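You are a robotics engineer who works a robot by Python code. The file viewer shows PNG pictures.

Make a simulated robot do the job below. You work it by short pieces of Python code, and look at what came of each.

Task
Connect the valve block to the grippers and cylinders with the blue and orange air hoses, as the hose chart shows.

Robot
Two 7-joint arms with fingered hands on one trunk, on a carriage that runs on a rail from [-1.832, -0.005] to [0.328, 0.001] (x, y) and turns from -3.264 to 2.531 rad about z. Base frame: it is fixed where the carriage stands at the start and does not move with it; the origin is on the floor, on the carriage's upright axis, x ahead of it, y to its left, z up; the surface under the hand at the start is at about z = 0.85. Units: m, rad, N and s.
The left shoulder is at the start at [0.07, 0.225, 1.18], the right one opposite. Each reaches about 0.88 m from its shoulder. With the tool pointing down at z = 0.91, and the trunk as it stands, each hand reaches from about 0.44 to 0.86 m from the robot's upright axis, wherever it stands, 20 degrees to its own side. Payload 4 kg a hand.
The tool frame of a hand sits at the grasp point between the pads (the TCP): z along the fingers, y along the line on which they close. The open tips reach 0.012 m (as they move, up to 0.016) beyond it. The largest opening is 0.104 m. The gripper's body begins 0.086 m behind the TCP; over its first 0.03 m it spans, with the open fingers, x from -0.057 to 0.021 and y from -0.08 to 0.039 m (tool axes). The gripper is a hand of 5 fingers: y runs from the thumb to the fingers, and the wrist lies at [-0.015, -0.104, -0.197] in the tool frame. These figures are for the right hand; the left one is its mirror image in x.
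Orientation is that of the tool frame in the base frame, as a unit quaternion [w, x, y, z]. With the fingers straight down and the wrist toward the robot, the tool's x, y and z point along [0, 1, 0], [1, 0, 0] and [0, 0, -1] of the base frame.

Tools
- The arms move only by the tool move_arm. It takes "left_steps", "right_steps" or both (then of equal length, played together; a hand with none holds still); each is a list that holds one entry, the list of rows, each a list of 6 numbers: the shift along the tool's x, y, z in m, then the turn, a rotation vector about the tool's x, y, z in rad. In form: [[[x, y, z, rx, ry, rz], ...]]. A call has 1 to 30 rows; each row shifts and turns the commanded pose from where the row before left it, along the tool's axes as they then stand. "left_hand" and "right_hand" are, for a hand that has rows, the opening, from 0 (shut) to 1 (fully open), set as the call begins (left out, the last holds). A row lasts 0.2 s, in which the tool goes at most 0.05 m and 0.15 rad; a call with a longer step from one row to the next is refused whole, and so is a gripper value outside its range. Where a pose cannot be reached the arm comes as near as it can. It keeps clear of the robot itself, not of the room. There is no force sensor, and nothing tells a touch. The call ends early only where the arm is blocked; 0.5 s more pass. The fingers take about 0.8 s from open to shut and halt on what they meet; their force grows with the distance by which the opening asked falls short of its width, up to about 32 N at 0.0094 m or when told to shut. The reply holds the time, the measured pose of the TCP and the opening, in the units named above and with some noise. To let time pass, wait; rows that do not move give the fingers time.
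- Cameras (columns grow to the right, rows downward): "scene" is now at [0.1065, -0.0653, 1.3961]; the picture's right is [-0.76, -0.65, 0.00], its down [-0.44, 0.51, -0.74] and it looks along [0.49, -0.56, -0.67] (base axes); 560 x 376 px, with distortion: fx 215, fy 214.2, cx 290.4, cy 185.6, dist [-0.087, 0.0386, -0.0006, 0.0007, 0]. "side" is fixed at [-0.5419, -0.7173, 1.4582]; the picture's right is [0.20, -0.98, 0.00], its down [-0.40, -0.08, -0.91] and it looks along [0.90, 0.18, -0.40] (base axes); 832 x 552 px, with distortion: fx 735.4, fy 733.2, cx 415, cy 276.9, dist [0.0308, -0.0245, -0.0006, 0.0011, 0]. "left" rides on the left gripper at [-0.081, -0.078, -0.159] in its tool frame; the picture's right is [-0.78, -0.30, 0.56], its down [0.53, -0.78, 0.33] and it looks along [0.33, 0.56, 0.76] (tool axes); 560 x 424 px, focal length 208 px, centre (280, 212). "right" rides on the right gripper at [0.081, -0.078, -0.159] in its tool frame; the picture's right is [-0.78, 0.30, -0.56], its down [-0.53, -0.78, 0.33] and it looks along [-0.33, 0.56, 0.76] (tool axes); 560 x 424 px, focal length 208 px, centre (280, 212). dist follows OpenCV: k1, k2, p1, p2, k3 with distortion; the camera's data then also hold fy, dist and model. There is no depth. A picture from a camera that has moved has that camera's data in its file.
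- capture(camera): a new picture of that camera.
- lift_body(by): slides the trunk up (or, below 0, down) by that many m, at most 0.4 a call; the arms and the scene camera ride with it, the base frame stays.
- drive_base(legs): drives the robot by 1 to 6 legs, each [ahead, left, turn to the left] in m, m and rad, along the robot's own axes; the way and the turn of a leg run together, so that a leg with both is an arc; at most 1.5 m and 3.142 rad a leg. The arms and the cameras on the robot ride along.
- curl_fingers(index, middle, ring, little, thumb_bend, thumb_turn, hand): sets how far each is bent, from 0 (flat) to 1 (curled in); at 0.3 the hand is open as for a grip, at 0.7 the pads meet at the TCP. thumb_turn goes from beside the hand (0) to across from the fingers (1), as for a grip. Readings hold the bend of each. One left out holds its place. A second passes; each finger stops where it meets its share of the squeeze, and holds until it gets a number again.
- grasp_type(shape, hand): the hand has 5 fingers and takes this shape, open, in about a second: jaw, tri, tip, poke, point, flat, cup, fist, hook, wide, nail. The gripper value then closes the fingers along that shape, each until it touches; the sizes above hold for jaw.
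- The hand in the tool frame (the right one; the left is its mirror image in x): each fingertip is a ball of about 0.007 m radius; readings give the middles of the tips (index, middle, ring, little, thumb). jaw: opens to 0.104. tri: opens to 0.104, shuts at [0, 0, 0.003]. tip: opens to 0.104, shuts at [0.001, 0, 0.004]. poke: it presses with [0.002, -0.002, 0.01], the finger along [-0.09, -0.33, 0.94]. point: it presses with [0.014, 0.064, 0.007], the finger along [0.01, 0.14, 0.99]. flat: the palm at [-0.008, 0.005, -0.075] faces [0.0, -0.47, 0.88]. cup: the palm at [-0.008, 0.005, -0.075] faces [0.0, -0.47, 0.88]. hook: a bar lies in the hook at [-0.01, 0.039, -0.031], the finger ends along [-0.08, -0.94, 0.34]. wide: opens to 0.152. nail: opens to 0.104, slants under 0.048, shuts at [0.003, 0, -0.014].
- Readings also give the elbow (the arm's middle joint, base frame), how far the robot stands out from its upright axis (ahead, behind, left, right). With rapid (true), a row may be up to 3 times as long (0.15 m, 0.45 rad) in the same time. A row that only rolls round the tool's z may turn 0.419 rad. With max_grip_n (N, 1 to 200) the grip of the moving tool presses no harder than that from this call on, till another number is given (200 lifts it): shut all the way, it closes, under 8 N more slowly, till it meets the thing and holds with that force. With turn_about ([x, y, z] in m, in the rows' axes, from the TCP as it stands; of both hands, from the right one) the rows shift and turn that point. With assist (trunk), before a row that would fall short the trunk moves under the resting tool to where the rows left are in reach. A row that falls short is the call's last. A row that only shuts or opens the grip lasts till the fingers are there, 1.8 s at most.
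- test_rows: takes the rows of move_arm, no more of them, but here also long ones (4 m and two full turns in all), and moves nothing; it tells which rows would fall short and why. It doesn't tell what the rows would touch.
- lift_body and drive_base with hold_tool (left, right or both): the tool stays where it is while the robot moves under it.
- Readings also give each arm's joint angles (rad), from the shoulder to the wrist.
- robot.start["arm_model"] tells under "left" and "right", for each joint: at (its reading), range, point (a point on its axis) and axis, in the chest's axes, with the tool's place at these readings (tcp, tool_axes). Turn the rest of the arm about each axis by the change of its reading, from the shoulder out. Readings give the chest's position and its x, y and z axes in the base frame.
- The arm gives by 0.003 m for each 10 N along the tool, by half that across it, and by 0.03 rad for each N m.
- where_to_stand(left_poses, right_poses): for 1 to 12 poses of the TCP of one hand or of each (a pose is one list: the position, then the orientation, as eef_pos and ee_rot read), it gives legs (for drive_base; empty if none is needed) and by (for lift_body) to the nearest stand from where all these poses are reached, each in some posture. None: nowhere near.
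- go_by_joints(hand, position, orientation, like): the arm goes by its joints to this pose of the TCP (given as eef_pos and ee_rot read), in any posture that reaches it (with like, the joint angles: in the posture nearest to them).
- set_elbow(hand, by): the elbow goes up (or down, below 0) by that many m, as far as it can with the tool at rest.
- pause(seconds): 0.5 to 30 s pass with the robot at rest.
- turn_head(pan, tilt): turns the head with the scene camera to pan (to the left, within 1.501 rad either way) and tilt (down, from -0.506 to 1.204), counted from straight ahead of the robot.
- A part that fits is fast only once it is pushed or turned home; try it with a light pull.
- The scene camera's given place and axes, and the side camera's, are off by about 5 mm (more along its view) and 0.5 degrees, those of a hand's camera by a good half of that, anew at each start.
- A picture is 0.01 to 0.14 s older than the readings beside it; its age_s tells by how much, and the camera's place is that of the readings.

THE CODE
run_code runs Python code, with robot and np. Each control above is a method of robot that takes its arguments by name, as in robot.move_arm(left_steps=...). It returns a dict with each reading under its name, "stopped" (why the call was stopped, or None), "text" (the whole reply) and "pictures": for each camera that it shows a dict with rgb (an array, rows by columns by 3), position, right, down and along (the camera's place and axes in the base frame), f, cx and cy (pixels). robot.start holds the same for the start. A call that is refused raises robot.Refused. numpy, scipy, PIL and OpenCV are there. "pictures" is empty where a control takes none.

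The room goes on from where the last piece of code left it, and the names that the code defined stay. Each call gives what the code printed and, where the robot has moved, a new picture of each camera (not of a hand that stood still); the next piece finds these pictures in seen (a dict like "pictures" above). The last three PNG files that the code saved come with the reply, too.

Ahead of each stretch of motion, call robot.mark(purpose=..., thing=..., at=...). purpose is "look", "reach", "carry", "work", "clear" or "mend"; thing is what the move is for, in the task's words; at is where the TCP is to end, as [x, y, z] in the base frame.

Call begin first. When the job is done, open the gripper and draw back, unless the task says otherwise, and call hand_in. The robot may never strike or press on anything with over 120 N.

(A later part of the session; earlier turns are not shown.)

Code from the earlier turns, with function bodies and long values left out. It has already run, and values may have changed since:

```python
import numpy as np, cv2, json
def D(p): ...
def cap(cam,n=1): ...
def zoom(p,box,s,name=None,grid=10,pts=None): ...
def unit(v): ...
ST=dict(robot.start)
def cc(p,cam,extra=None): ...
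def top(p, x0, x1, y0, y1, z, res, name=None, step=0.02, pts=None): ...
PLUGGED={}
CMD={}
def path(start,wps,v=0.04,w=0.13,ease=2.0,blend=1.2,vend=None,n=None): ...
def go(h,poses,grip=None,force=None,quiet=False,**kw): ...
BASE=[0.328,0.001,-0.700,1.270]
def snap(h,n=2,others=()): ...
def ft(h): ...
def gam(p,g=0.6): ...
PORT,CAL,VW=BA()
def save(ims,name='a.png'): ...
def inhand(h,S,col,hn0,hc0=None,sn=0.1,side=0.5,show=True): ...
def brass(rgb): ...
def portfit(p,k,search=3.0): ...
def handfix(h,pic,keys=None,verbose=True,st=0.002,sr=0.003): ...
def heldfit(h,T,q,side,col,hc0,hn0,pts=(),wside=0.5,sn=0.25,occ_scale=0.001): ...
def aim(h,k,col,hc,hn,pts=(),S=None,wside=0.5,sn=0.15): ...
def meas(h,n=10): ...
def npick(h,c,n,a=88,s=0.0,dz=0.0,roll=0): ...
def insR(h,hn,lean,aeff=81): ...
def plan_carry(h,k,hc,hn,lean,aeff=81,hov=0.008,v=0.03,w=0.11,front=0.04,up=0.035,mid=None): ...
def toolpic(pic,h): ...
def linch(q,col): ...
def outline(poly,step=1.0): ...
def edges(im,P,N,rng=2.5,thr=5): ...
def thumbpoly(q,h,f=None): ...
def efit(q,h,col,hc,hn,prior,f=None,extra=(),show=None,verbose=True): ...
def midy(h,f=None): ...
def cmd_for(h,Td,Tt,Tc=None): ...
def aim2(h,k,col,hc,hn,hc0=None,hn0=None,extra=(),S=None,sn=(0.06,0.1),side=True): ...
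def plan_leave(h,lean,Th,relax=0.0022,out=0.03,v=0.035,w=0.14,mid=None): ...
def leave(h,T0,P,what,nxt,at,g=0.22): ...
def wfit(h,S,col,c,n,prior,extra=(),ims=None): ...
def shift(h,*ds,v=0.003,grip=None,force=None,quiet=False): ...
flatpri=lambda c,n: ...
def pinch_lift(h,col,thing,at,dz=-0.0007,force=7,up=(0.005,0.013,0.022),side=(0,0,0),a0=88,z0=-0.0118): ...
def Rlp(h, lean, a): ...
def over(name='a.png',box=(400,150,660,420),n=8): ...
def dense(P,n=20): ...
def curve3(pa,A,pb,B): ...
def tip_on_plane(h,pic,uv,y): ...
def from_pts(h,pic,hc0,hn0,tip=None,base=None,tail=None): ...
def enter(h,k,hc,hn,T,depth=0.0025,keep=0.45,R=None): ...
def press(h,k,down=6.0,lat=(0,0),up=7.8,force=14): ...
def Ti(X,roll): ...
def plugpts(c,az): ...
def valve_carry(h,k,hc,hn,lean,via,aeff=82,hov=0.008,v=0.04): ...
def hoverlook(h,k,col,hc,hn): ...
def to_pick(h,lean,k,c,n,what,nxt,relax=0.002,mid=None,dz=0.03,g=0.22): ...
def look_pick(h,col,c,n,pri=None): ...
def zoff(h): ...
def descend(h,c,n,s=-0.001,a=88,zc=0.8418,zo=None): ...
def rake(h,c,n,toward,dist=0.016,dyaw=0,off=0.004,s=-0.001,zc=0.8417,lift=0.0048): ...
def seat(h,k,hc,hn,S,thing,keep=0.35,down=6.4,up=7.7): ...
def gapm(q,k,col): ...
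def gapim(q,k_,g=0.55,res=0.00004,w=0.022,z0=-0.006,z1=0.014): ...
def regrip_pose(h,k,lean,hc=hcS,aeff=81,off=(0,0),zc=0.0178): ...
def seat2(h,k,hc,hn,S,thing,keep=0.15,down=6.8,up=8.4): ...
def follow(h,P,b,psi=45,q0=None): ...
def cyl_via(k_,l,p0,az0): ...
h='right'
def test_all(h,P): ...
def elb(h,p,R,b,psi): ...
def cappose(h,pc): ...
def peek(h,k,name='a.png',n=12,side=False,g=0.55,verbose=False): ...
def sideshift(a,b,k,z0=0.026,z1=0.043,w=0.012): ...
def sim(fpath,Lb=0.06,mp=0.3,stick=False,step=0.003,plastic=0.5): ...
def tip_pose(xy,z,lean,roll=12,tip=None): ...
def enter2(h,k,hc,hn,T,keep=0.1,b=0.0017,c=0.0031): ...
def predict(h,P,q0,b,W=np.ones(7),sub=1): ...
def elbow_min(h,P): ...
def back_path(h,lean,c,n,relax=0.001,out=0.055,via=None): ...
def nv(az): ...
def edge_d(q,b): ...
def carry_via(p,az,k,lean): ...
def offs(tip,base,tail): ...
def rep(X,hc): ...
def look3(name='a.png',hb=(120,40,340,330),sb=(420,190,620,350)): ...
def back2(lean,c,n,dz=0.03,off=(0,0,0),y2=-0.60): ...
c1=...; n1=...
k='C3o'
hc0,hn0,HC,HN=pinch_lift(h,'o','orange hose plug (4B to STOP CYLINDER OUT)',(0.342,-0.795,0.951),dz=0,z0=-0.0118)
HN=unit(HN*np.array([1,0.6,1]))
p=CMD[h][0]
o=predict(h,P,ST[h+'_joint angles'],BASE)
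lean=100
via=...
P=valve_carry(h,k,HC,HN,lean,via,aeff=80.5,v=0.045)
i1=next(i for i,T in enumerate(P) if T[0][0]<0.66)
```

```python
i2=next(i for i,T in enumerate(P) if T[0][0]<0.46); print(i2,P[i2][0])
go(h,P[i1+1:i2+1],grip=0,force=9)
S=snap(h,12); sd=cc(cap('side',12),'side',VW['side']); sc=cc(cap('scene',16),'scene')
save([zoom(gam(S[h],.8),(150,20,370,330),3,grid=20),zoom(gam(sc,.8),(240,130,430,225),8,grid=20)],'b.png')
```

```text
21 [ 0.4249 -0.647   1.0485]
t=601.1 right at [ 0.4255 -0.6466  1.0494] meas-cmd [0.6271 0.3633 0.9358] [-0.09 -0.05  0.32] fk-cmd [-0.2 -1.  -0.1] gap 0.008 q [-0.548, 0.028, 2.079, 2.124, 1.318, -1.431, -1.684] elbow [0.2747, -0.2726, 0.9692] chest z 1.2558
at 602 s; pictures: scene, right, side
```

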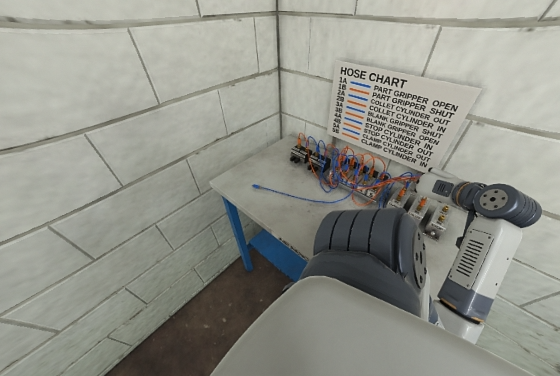

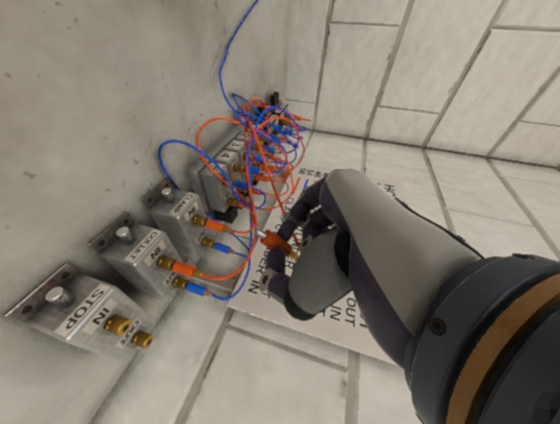

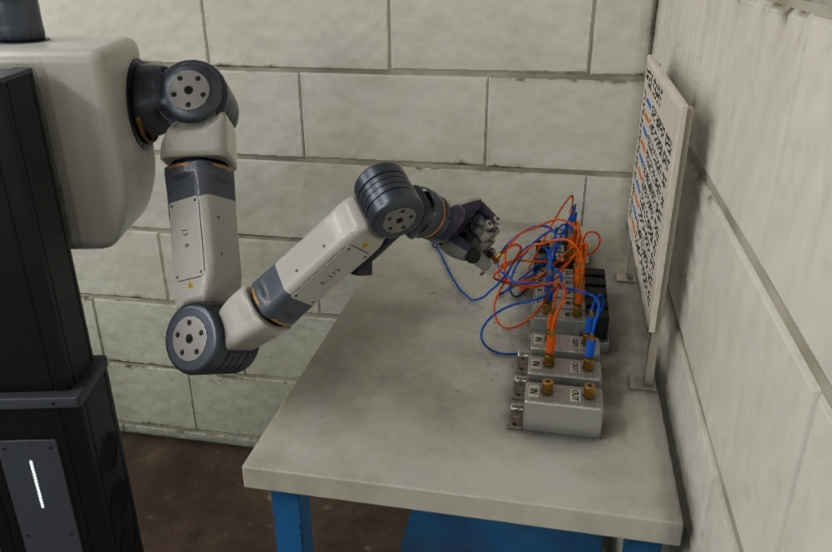

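View /workdir/runs/start0/b.png

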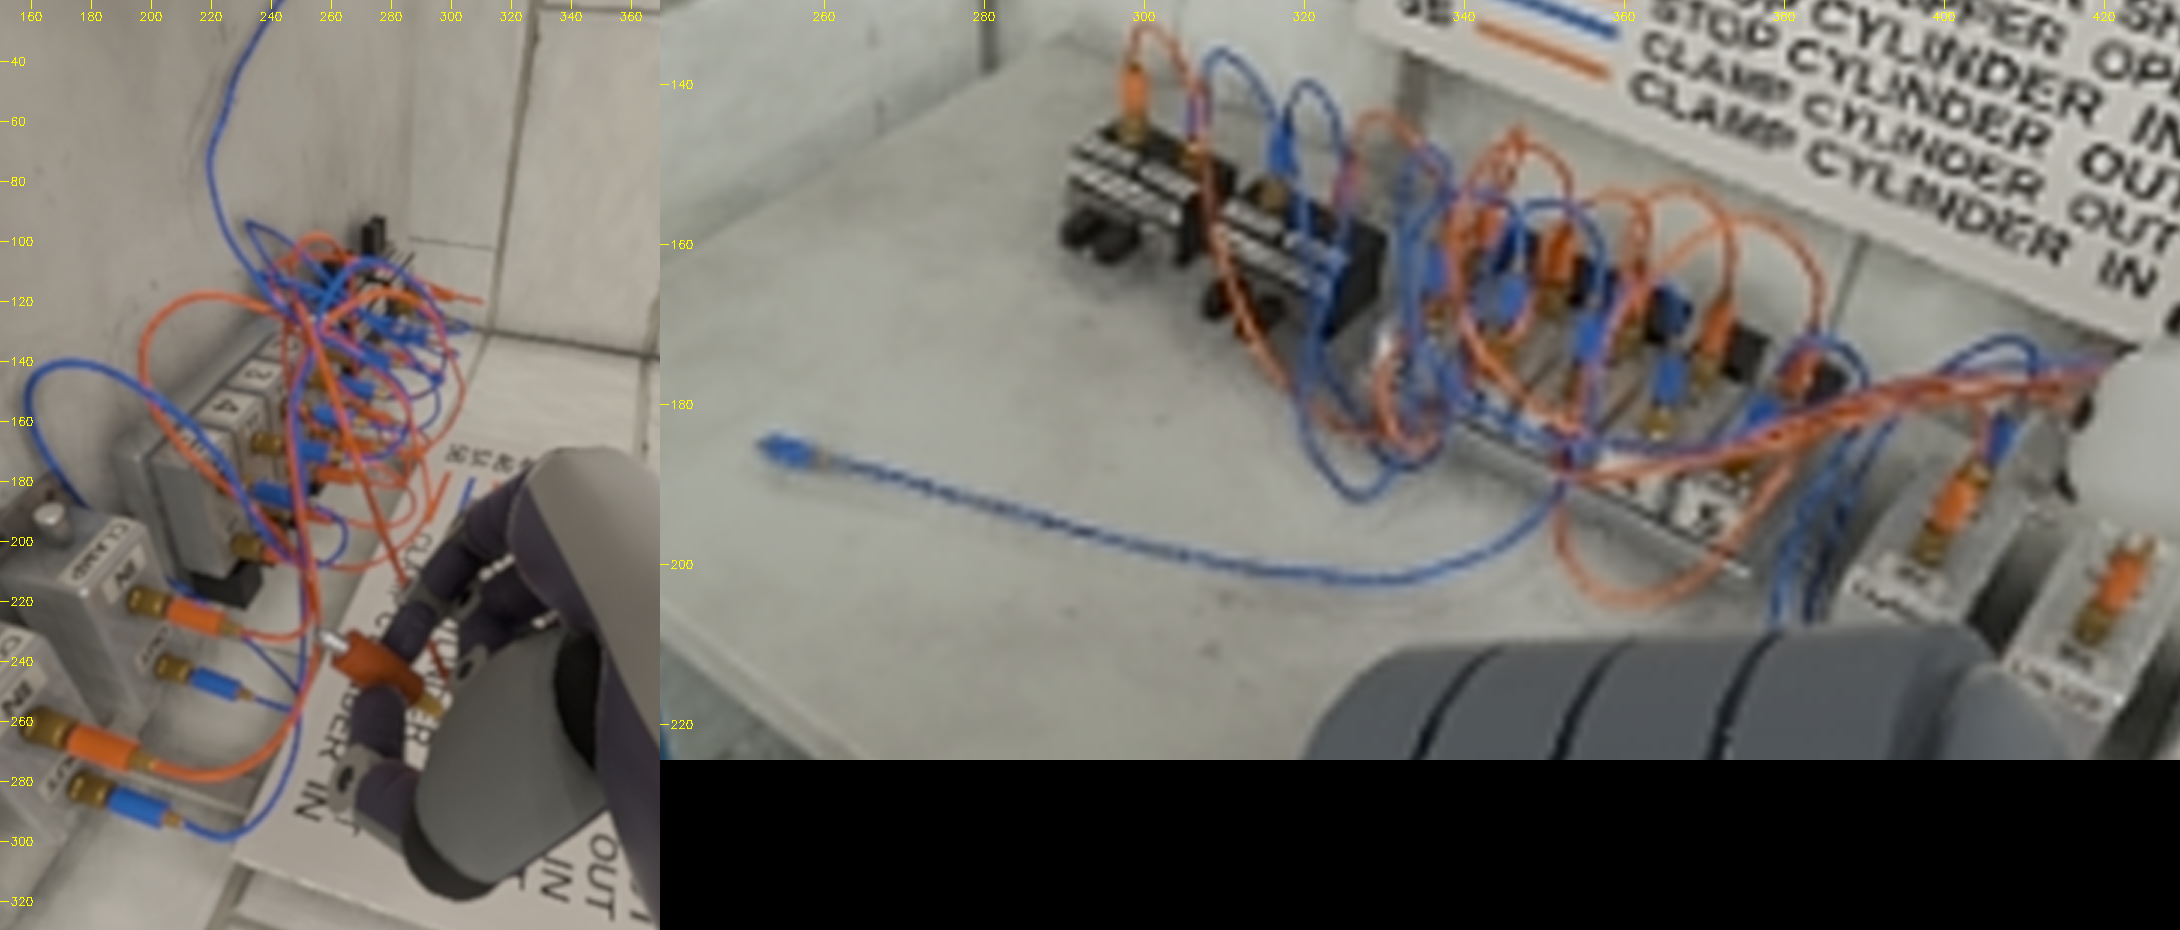

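```python
q=toolpic(S[h],h); ims=[]
f=efit(q,h,'o',HC,HN,lambda c,n:[(c[1]-HC[1])/0.0006,(n[1]-HN[1])/0.04,(c[2]-HC[2])/0.002,(n[2]-HN[2])/0.12],show=ims)
save([zoom(gam(S[h],.8),(185,85,315,260),6,grid=20),zoom(gam(sd,.8),(470,205,610,345),7,grid=20)],'a.png'); ft(h)
```

```text
in hand mm [  6.1  -0.1 -10.6] n [ 0.981 -0.055 -0.187] a 100.8 tip [ 28.2  -1.3 -14.8] fat [-0.15 -0.18] pts 47 6 rms 0.4
 tips idx [  4.    9.7 -14.2] mid [ -8.5  -2.3 -59.3] thumb [  4.  -13.  -14.4] bend [0.75, 1.0, 1.0, 1.0, 0.5, 1.0]
at 602 s; pictures: a.png
```

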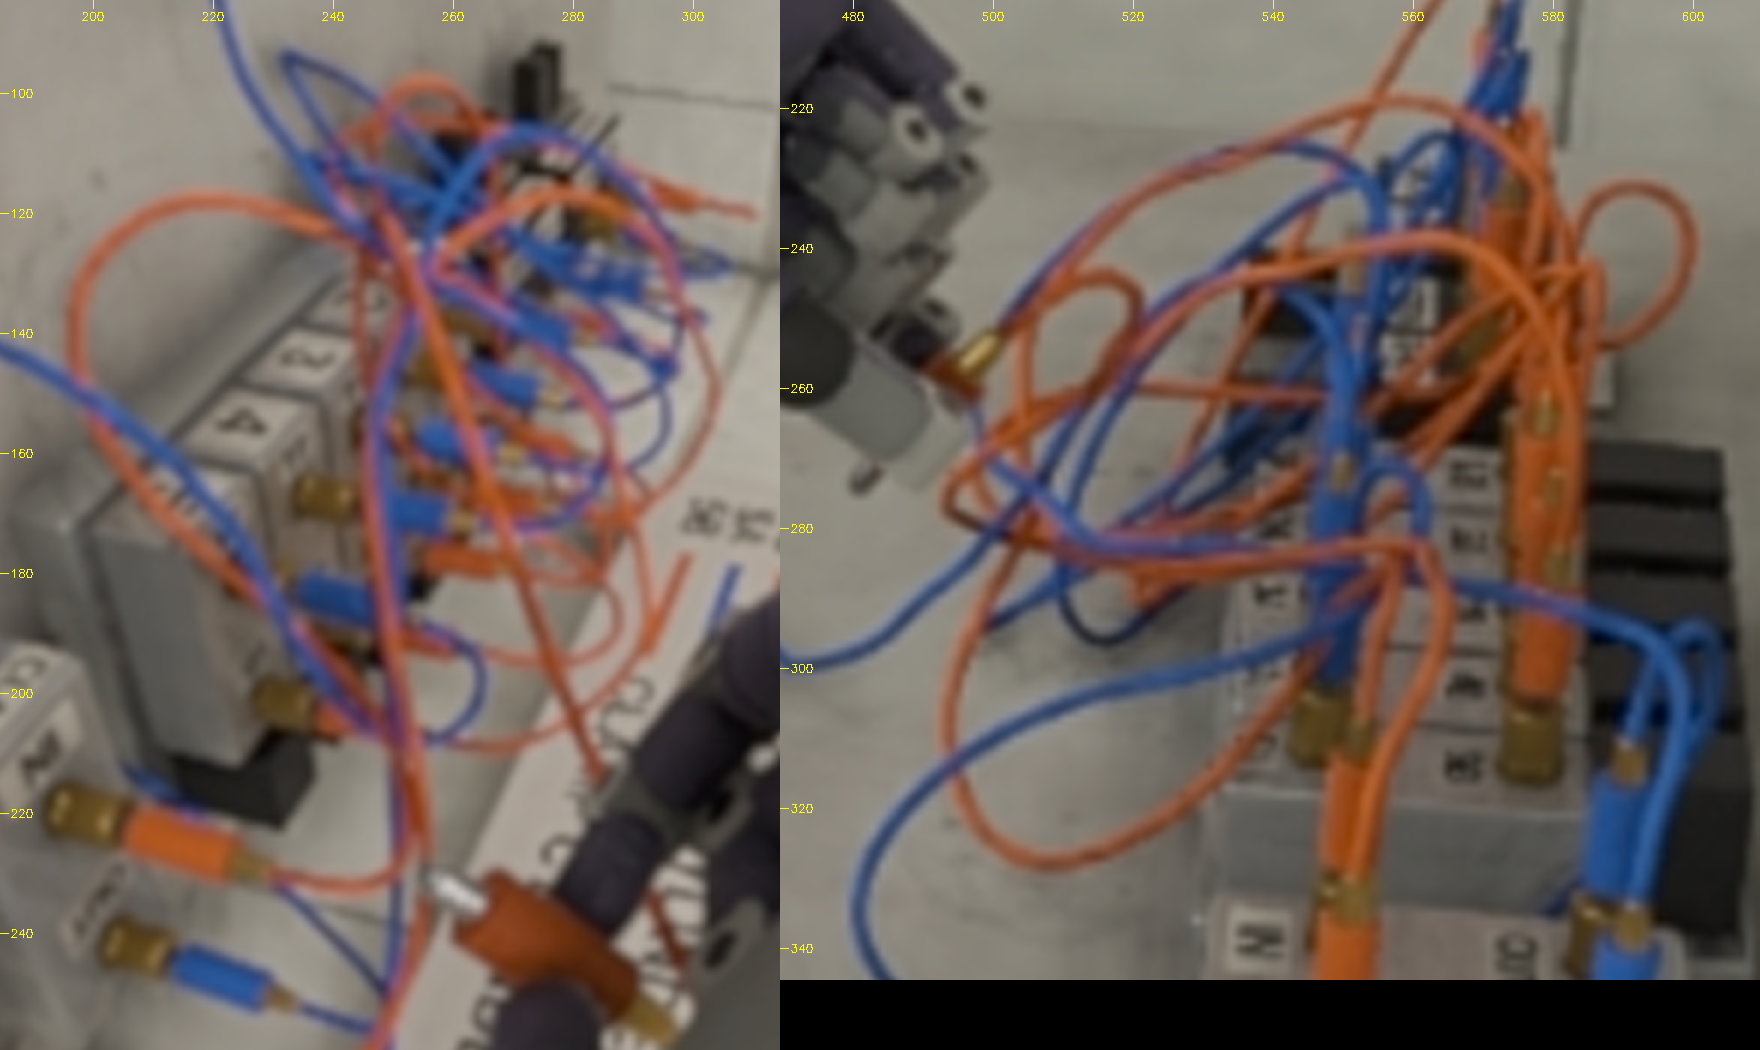

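```python
i3=next(i for i,T in enumerate(P) if T[0][1]<-0.725); print(i3,P[i3][0])
PP=path(CMD[h],[P[i] for i in range(i2+1,i3+1)],v=0.028,w=0.1,ease=1)
go(h,PP,grip=0,force=10)
S=snap(h,12); sd=cc(cap('side',12),'side',VW['side']); sc=cc(cap('scene',16),'scene')
q=toolpic(S[h],h); ims=[]
f=efit(q,h,'o',HC,HN,lambda c,n:[(c[1]-HC[1])/0.0006,(n[1]-HN[1])/0.04,(c[2]-HC[2])/0.002,(n[2]-HN[2])/0.12],show=ims)
save([zoom(gam(S[h],.8),(210,40,350,280),4,grid=20),zoom(gam(sc,.8),(250,130,450,225),8,grid=20)],'a.png'); ft(h)
```

```text
26 [ 0.3474 -0.7396  1.0039]
t=603.4 right at [ 0.3482 -0.739   1.0036] meas-cmd [ 0.7905  0.6383 -0.3412] [0.21 0.02 0.04] fk-cmd [ 0.6 -1.4 -0.2] gap 0.007 q [-0.464, 0.093, 2.197, 1.644, 1.538, -1.251, -2.45] elbow [0.3055, -0.2862, 0.9621] chest z 1.256
 in hand mm [  5.8  -0.1 -10.3] n [ 0.968 -0.137 -0.21 ] a 102.2 tip [ 27.6  -3.2 -15. ] fat [-0.26 -0.02] pts 44 6 rms 0.35
 tips idx [  4.    9.7 -14.2] mid [ -8.5  -2.3 -59.3] thumb [  3.2 -11.6 -15.5] bend [0.75, 1.0, 1.0, 1.0, 0.5, 1.0]
at 604 s; pictures: scene, right, side
```

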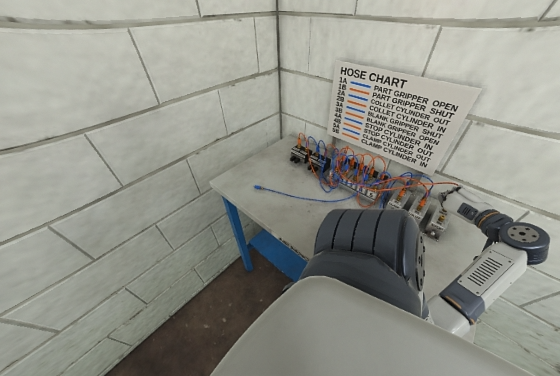

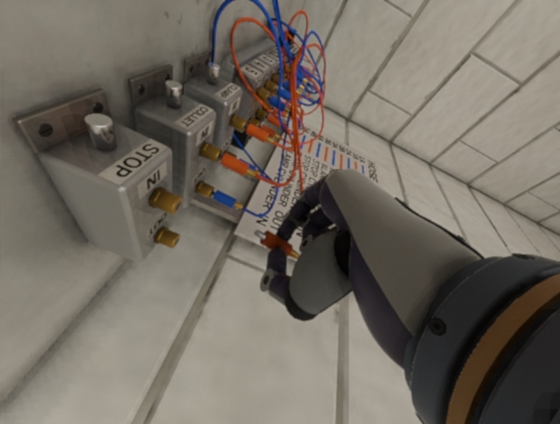

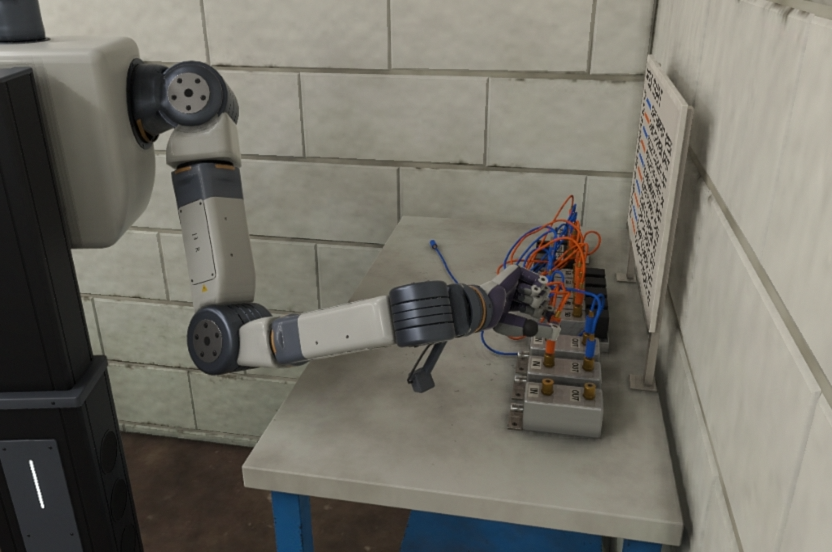

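View /workdir/runs/start0/a.png

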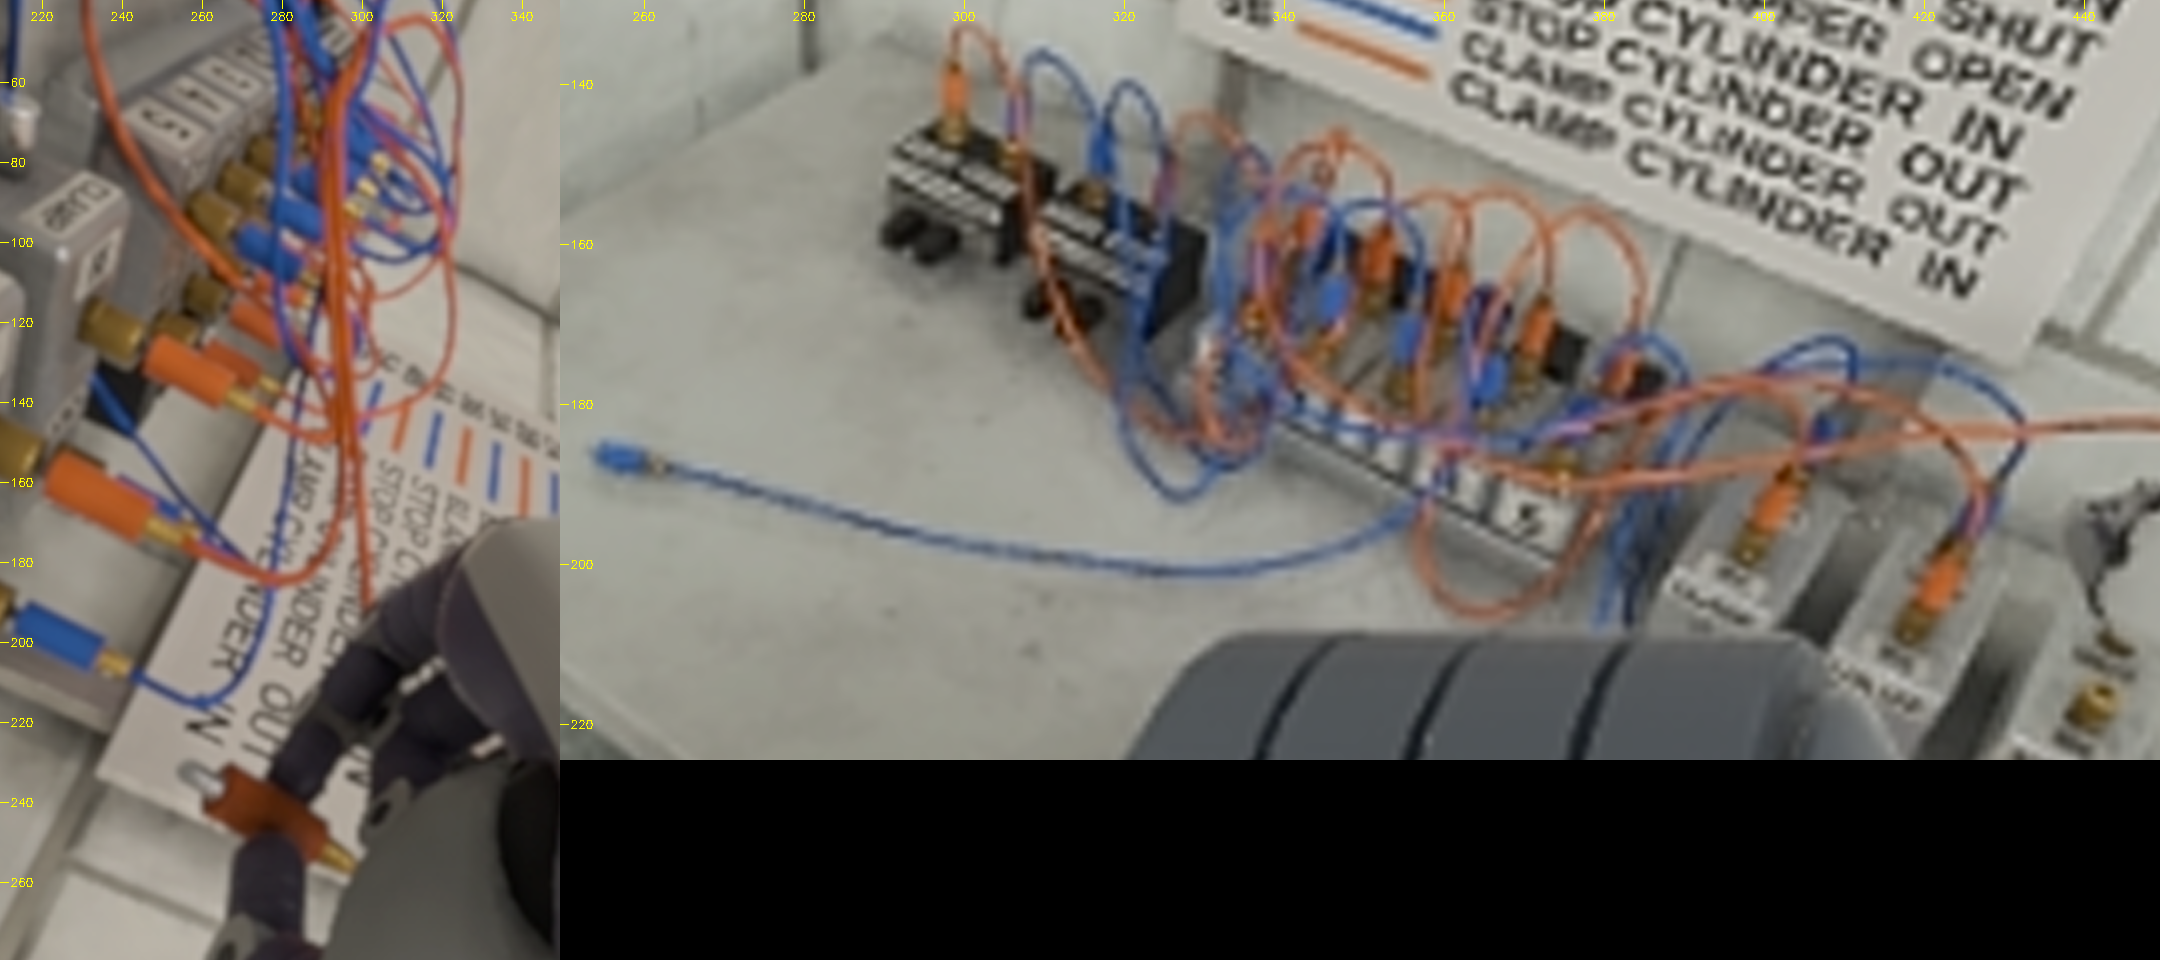

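```python
go(h,P[i3+1:],grip=0,force=10)
S=hoverlook(h,k,'o',HC,HN); print(zoff(h)); sc=cc(cap('scene',12),'scene'); sd=cc(cap('side',12),'side',VW['side'])
save([zoom(gam(sc,.8),(320,140,470,225),7,grid=20),zoom(gam(sd,.8),(490,230,630,400),4,grid=20)],'b.png')
```

```text
t=605.2 right at [ 0.3438 -0.794   0.9511] meas-cmd [ 1.582   1.9796 -0.5122] [0.09 0.19 0.1 ] fk-cmd [ 0.4 -0.  -0.3] gap 0.007 q [-0.438, 0.23, 2.215, 1.292, 1.602, -1.223, -2.806] elbow [0.3259, -0.3298, 0.9657] chest z 1.2555
handfix [ 0.8  1.8 -1.6] [-0.07  0.24  0.  ] [('C1o', [-0.2, -0.2]), ('C2i', [-0.6, -0.3]), ('C3o', [1.1, 0.4])]
 in hand mm [  5.4  -0.2 -10.2] n [ 0.999 -0.035 -0.011] a 90.6 tip [ 27.9  -0.9 -10.4] fat [-0.15 -0.48] pts 47 4 rms 0.36
 fit tip px [254.4 231.3]
-0.0004004312586973757
at 605 s; pictures: scene, right, side, a.png, b.png
```

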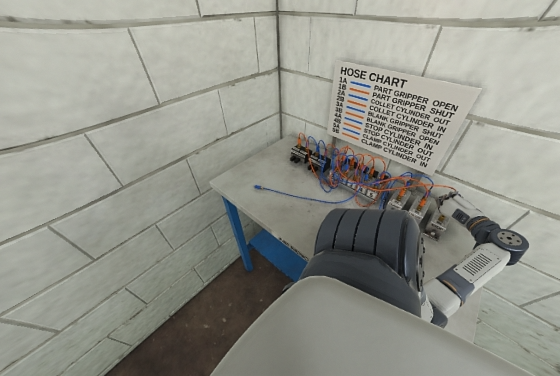

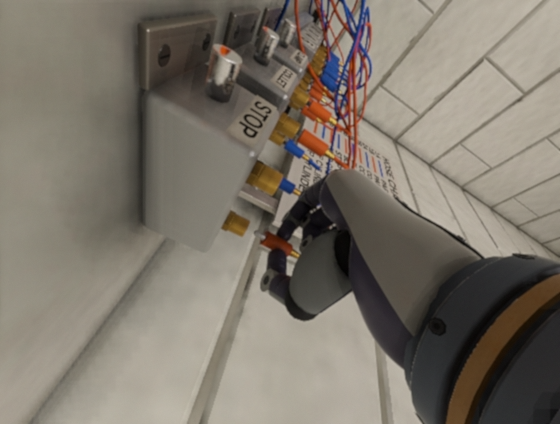

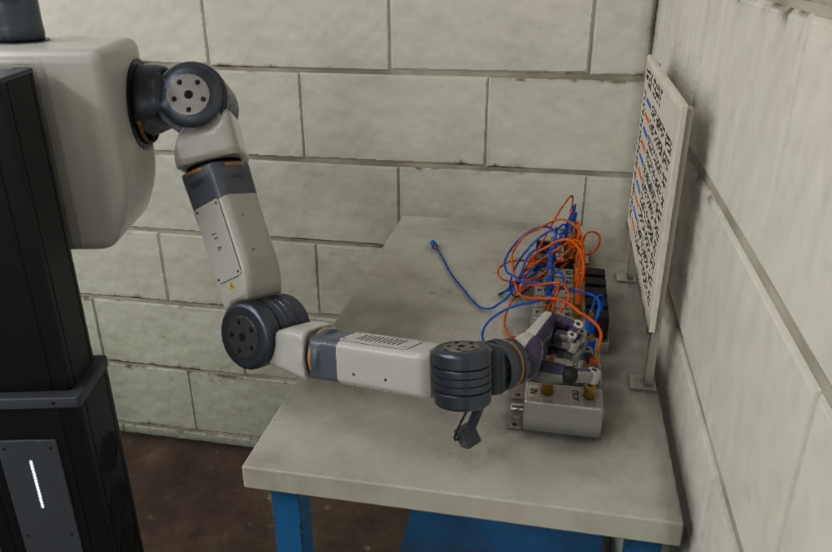

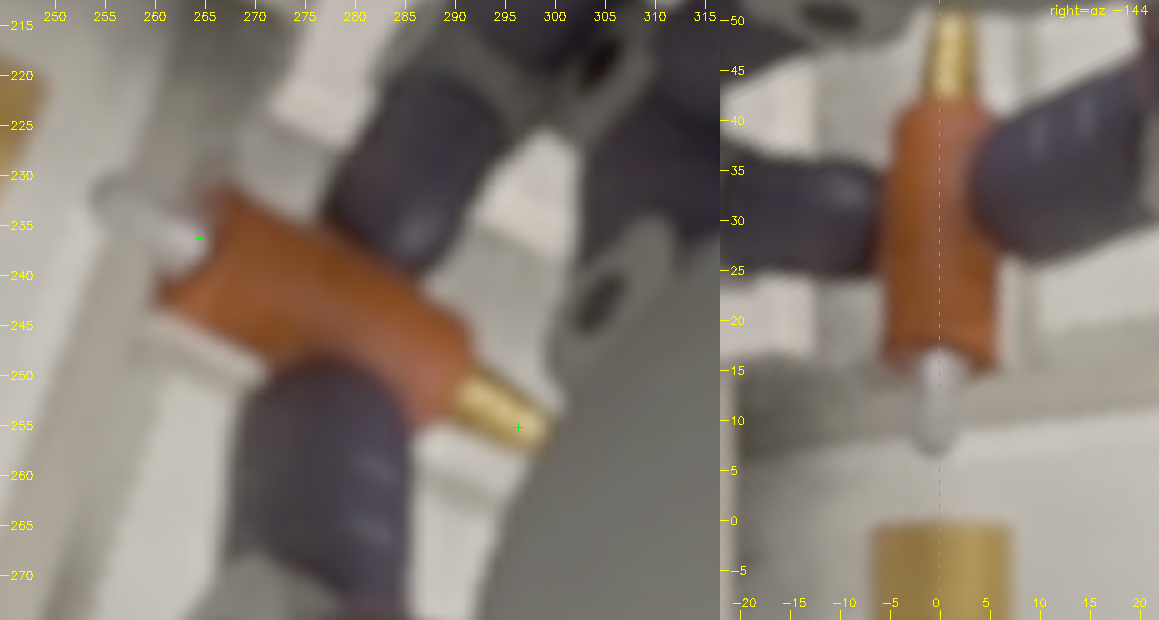

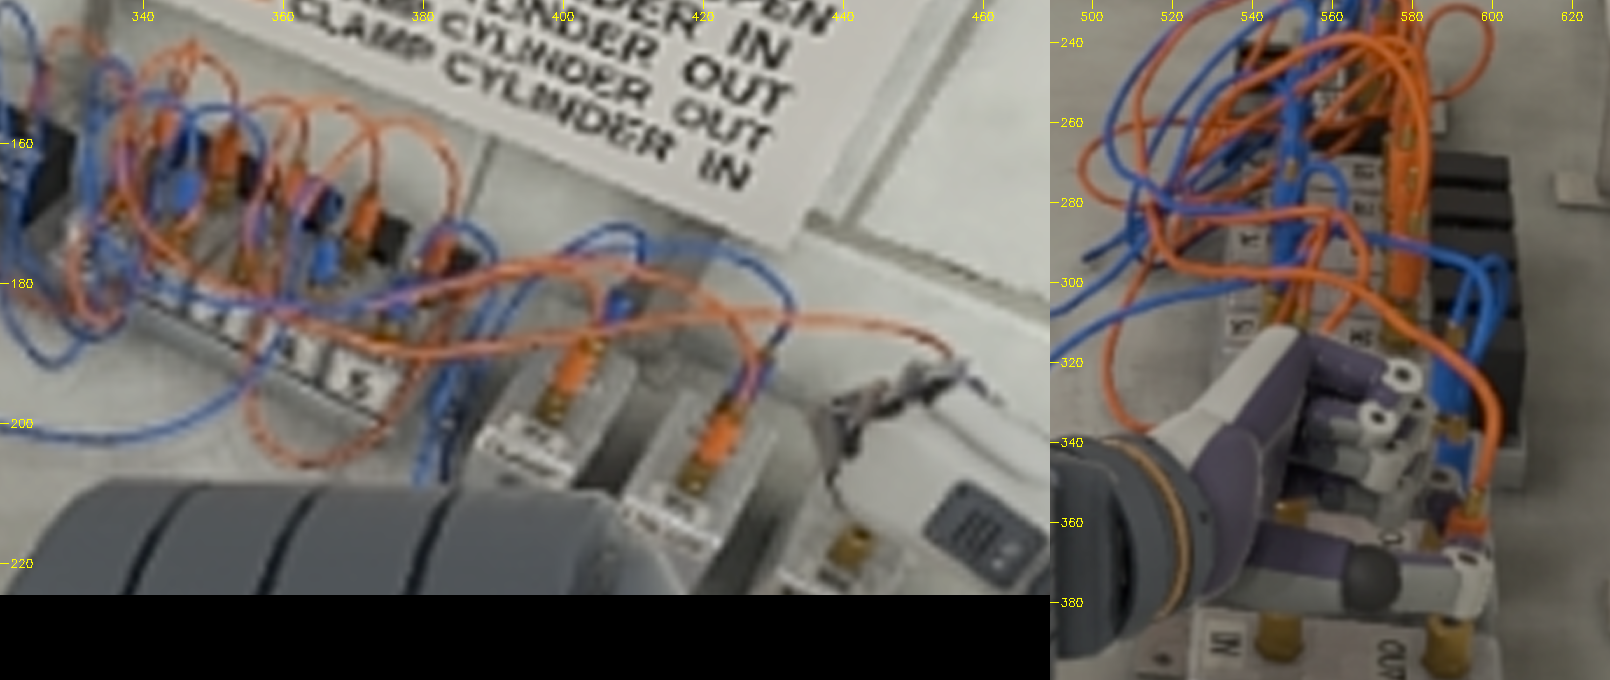

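```python
hc2,hn2=offs((254.3,231.8),(264.0,237.0),(297.3,255.4))
```

```text
in hand [  5.3  -0.2 -10.5] [ 0.998 -0.025  0.054] a 86.9 len err mm -0.1
tip-port [ 1.  -0.4  6.7] n [-0.023  0.109 -0.994]
 by fit [0.6 0.7 6.7] [-0.044  0.17  -0.984]
at 605 s; pictures: c.png
```

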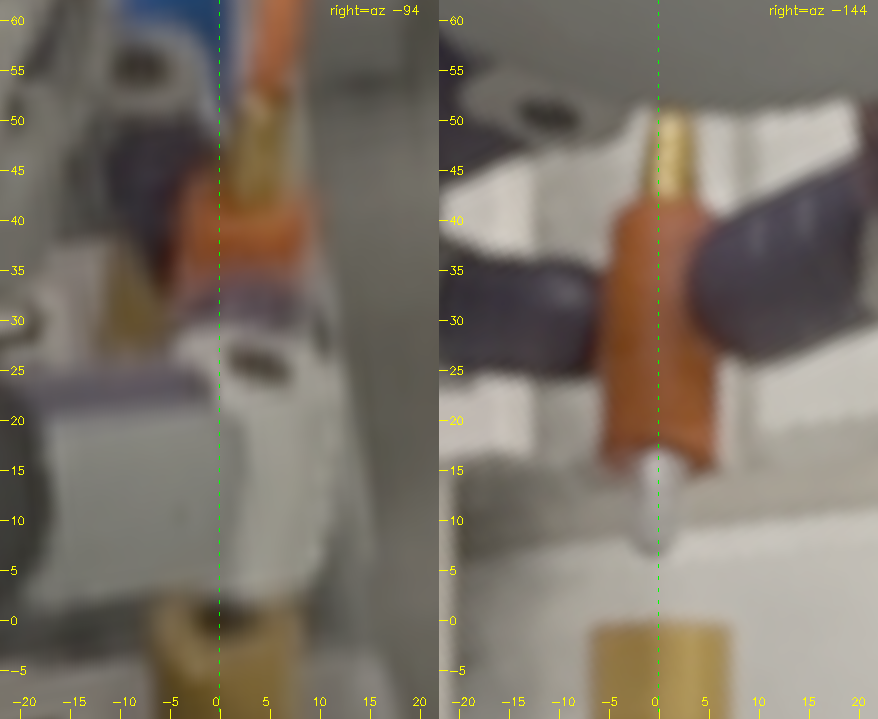

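```python
robot.mark(purpose='work',thing='orange hose plug into STOP CYLINDER OUT',at=[0.341,-0.794,0.934])
d0=(S['T'][0][2]-CMD[h][0][2])*1e3
shift(h,(-0.5,-0.5,-4.8),(-0.5,-0.5,-11.0),v=0.0035)
E=peek(h,k,side=True,name=None); rep(E,hc2)
```

```text
t=606.6 right at [ 0.3434 -0.7945  0.9421] meas-cmd [1.682  1.9796 1.4878] [0.04 0.12 0.14] fk-cmd [ 1.8 -0.4  1.9] gap 0.007 q [-0.433, 0.234, 2.213, 1.264, 1.607, -1.222, -2.836] elbow [0.3289, -0.3283, 0.9627] chest z 1.2555
 handfix [1.8 1.5 1. ]
give 2.6 centre-port [ 2.1 -3.7 20.7]
at 607 s; pictures: scene, right, side, a.png
```

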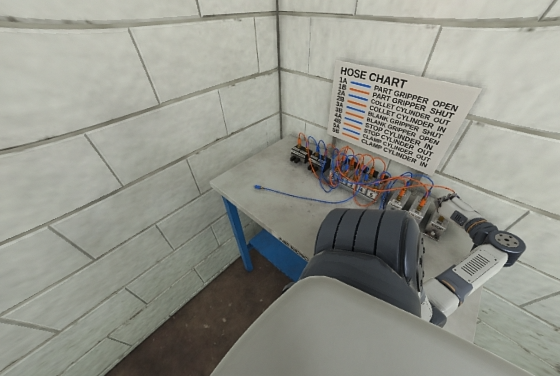

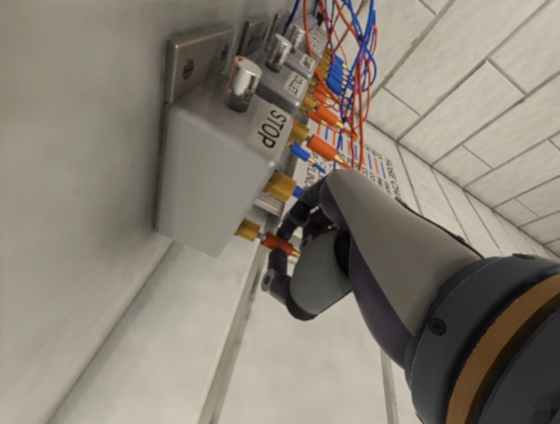

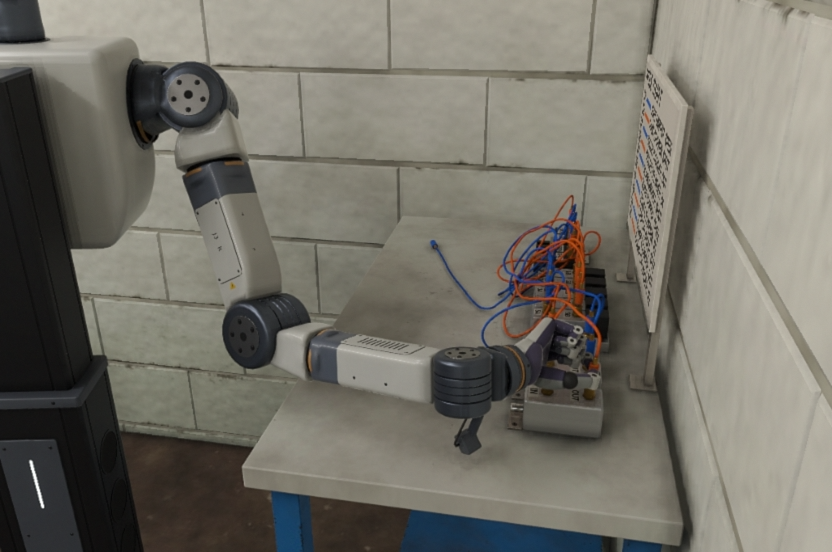

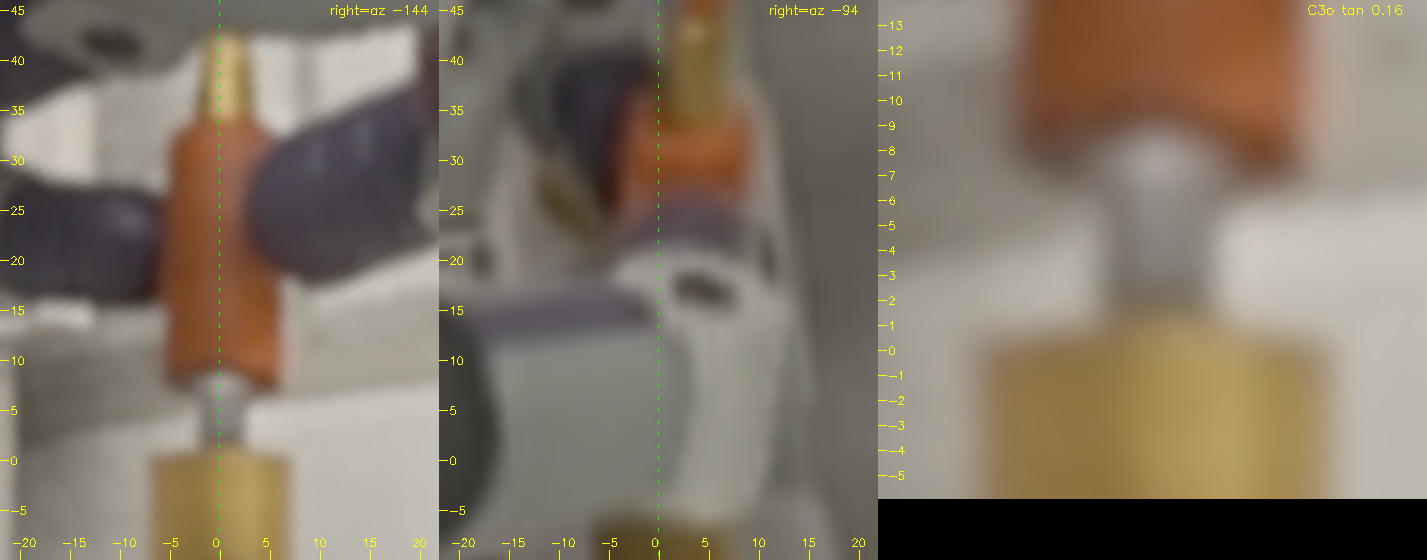

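```python
shift(h,(-1.1,1.6,-0.8),(-2.0,1.5,-8.0),v=0.0025,grip=0,force=14)
A=peek(h,k,side=True,name=None); rep(A,hc2)
```

```text
t=607.9 right at [ 0.3414 -0.793   0.9378] meas-cmd [1.682  1.9796 5.1878] [-0.19  0.1   0.14] fk-cmd [3.3 3.  4.6] gap 0.0076 q [-0.431, 0.232, 2.215, 1.248, 1.614, -1.225, -2.855] elbow [0.3289, -0.3283, 0.9627] chest z 1.2555
 handfix [2.4 1.5 5.3]
give 6.9 centre-port [ 0.7 -2.2 17. ]
at 608 s; pictures: scene, right, side, a.png
```

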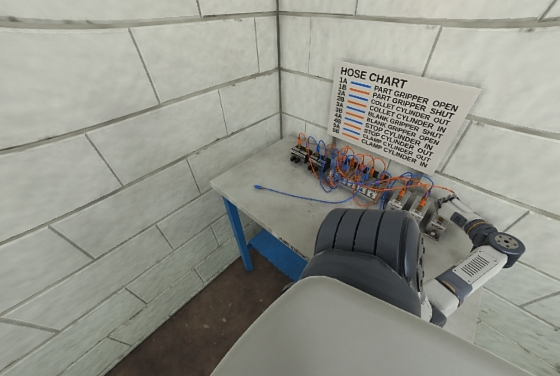

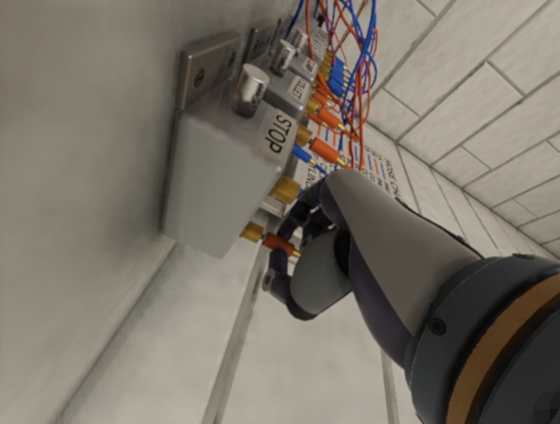

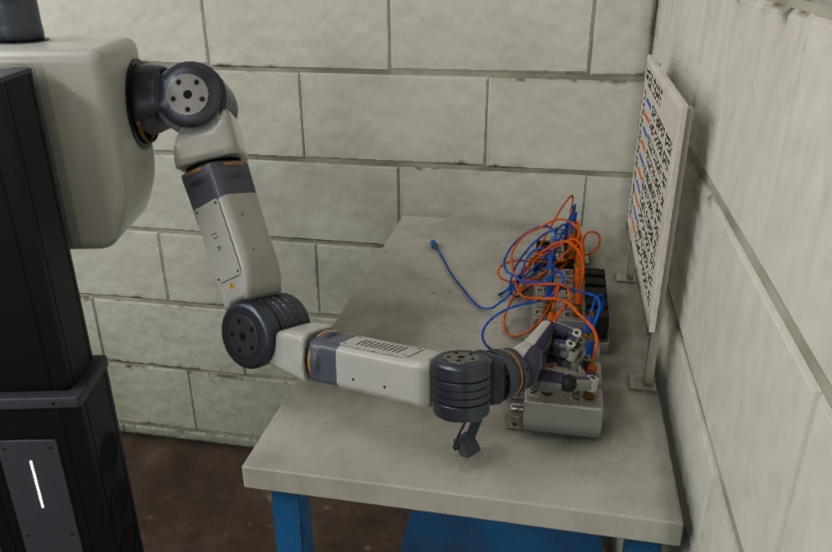

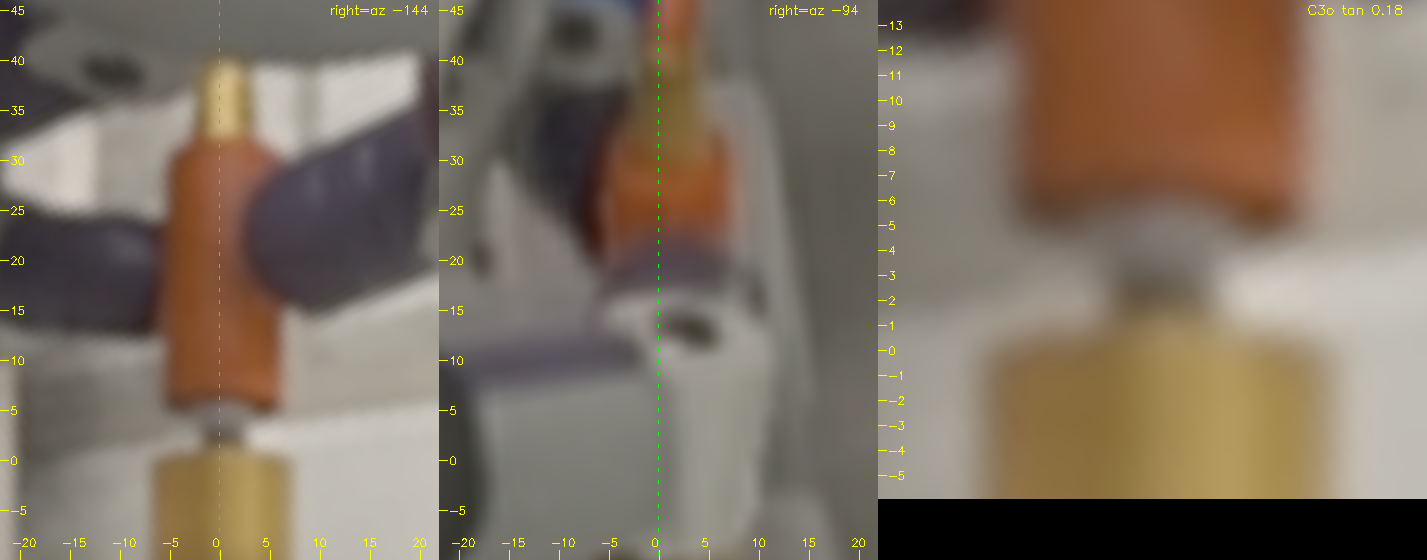

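```python
shift(h,(0.7,0.3,8.0),v=0.004)
B=peek(h,k,side=True,name=None); rep(B,hc2); print(sideshift(A['side'],B['side'],k))
```

```text
t=609.1 right at [ 0.3438 -0.7935  0.9388] meas-cmd [ 3.382   1.1796 -1.8122] [ 0.21  0.21 -0.02] fk-cmd [2.6 0.2 0.2] gap 0.0076 q [-0.433, 0.229, 2.213, 1.265, 1.609, -1.223, -2.838] elbow [0.3282, -0.3258, 0.9619] chest z 1.2561
 (pose from capture) [1.1 2.  0.6]
 handfix [ 1.2  1.4 -1.3]
give 0.4 centre-port [ 0.2 -1.9 18.5]
(np.float64(0.5), np.float64(0.0), np.float64(5.5))
at 609 s; pictures: scene, side, a.png
```

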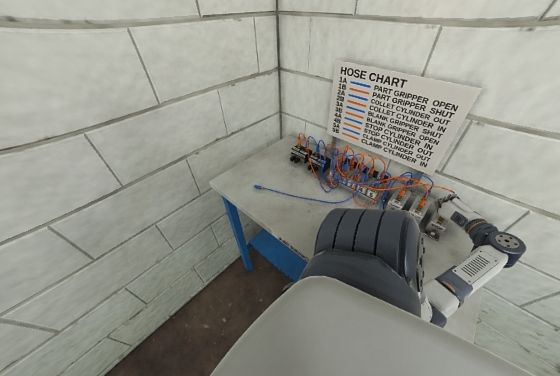

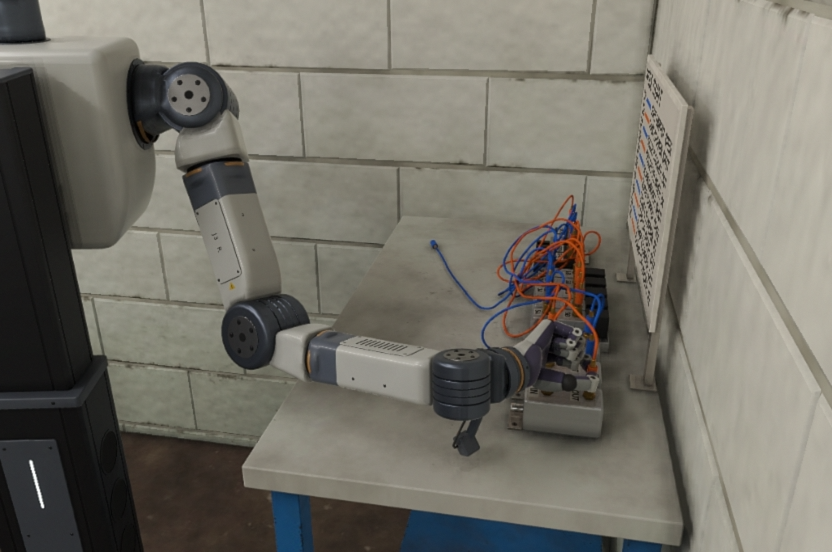

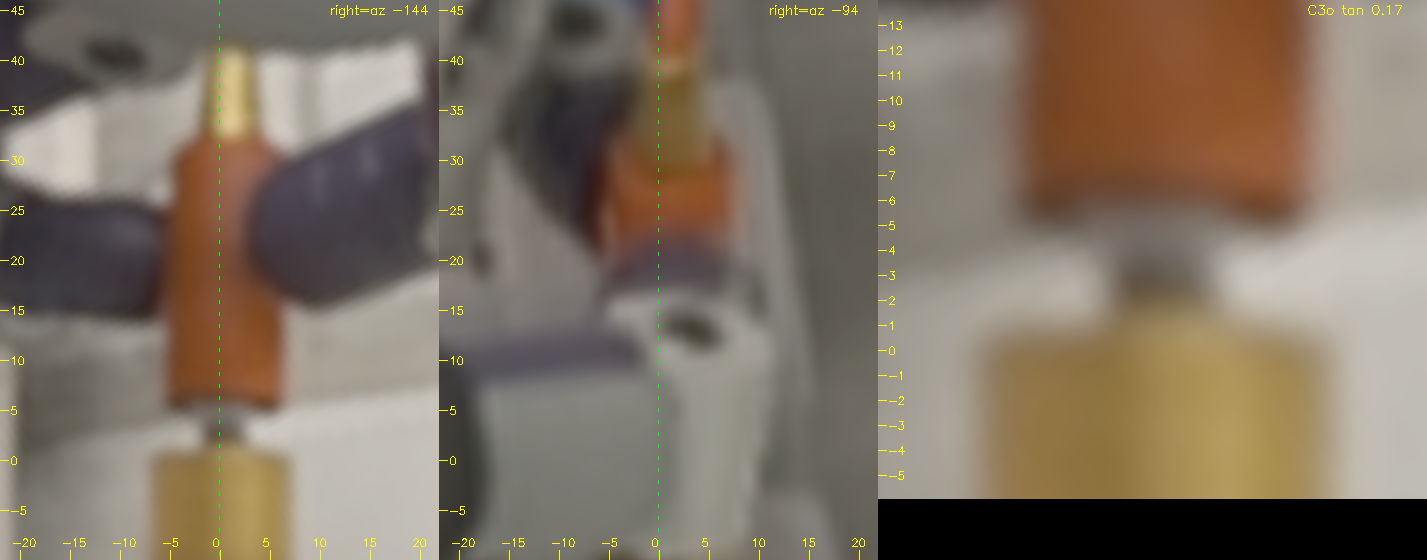

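```python
PLUGGED[k]='o'
p,R=CMD[h]; T0=(p-[0,0,0.0004],R)
robot.mark(purpose='clear',thing='orange hose plug at STOP CYLINDER OUT',at=[0.33,-0.72,0.975])
go(h,[T0]*2,grip=0.22)
F=peek(h,k,side=True,name=None); rep(F,hc2)
sd=cc(cap('side',24),'side',VW['side']); sc=cc(cap('scene',24),'scene')
save([top(gam(sd,.8),0.80,1.06,-0.56,-0.40,0.853,0.0003),top(gam(sc,.8),0.80,1.06,-0.56,-0.40,0.853,0.0003)],'b.png')
```

```text
t=610.7 right at [ 0.3439 -0.7936  0.9391] meas-cmd [ 3.482   1.0796 -1.1122] [0.1  0.07 0.2 ] fk-cmd [2.5 0.3 0.5] gap 0.0233 q [-0.433, 0.229, 2.213, 1.264, 1.609, -1.223, -2.84] elbow [0.3282, -0.3258, 0.9619] chest z 1.2562
 (pose from capture) [1.2 1.9 1.3]
 handfix [ 1.5  1.  -0.7]
give 0.9 centre-port [ 0.5 -2.4 18.6]
at 611 s; pictures: scene, right, side, a.png, b.png
```

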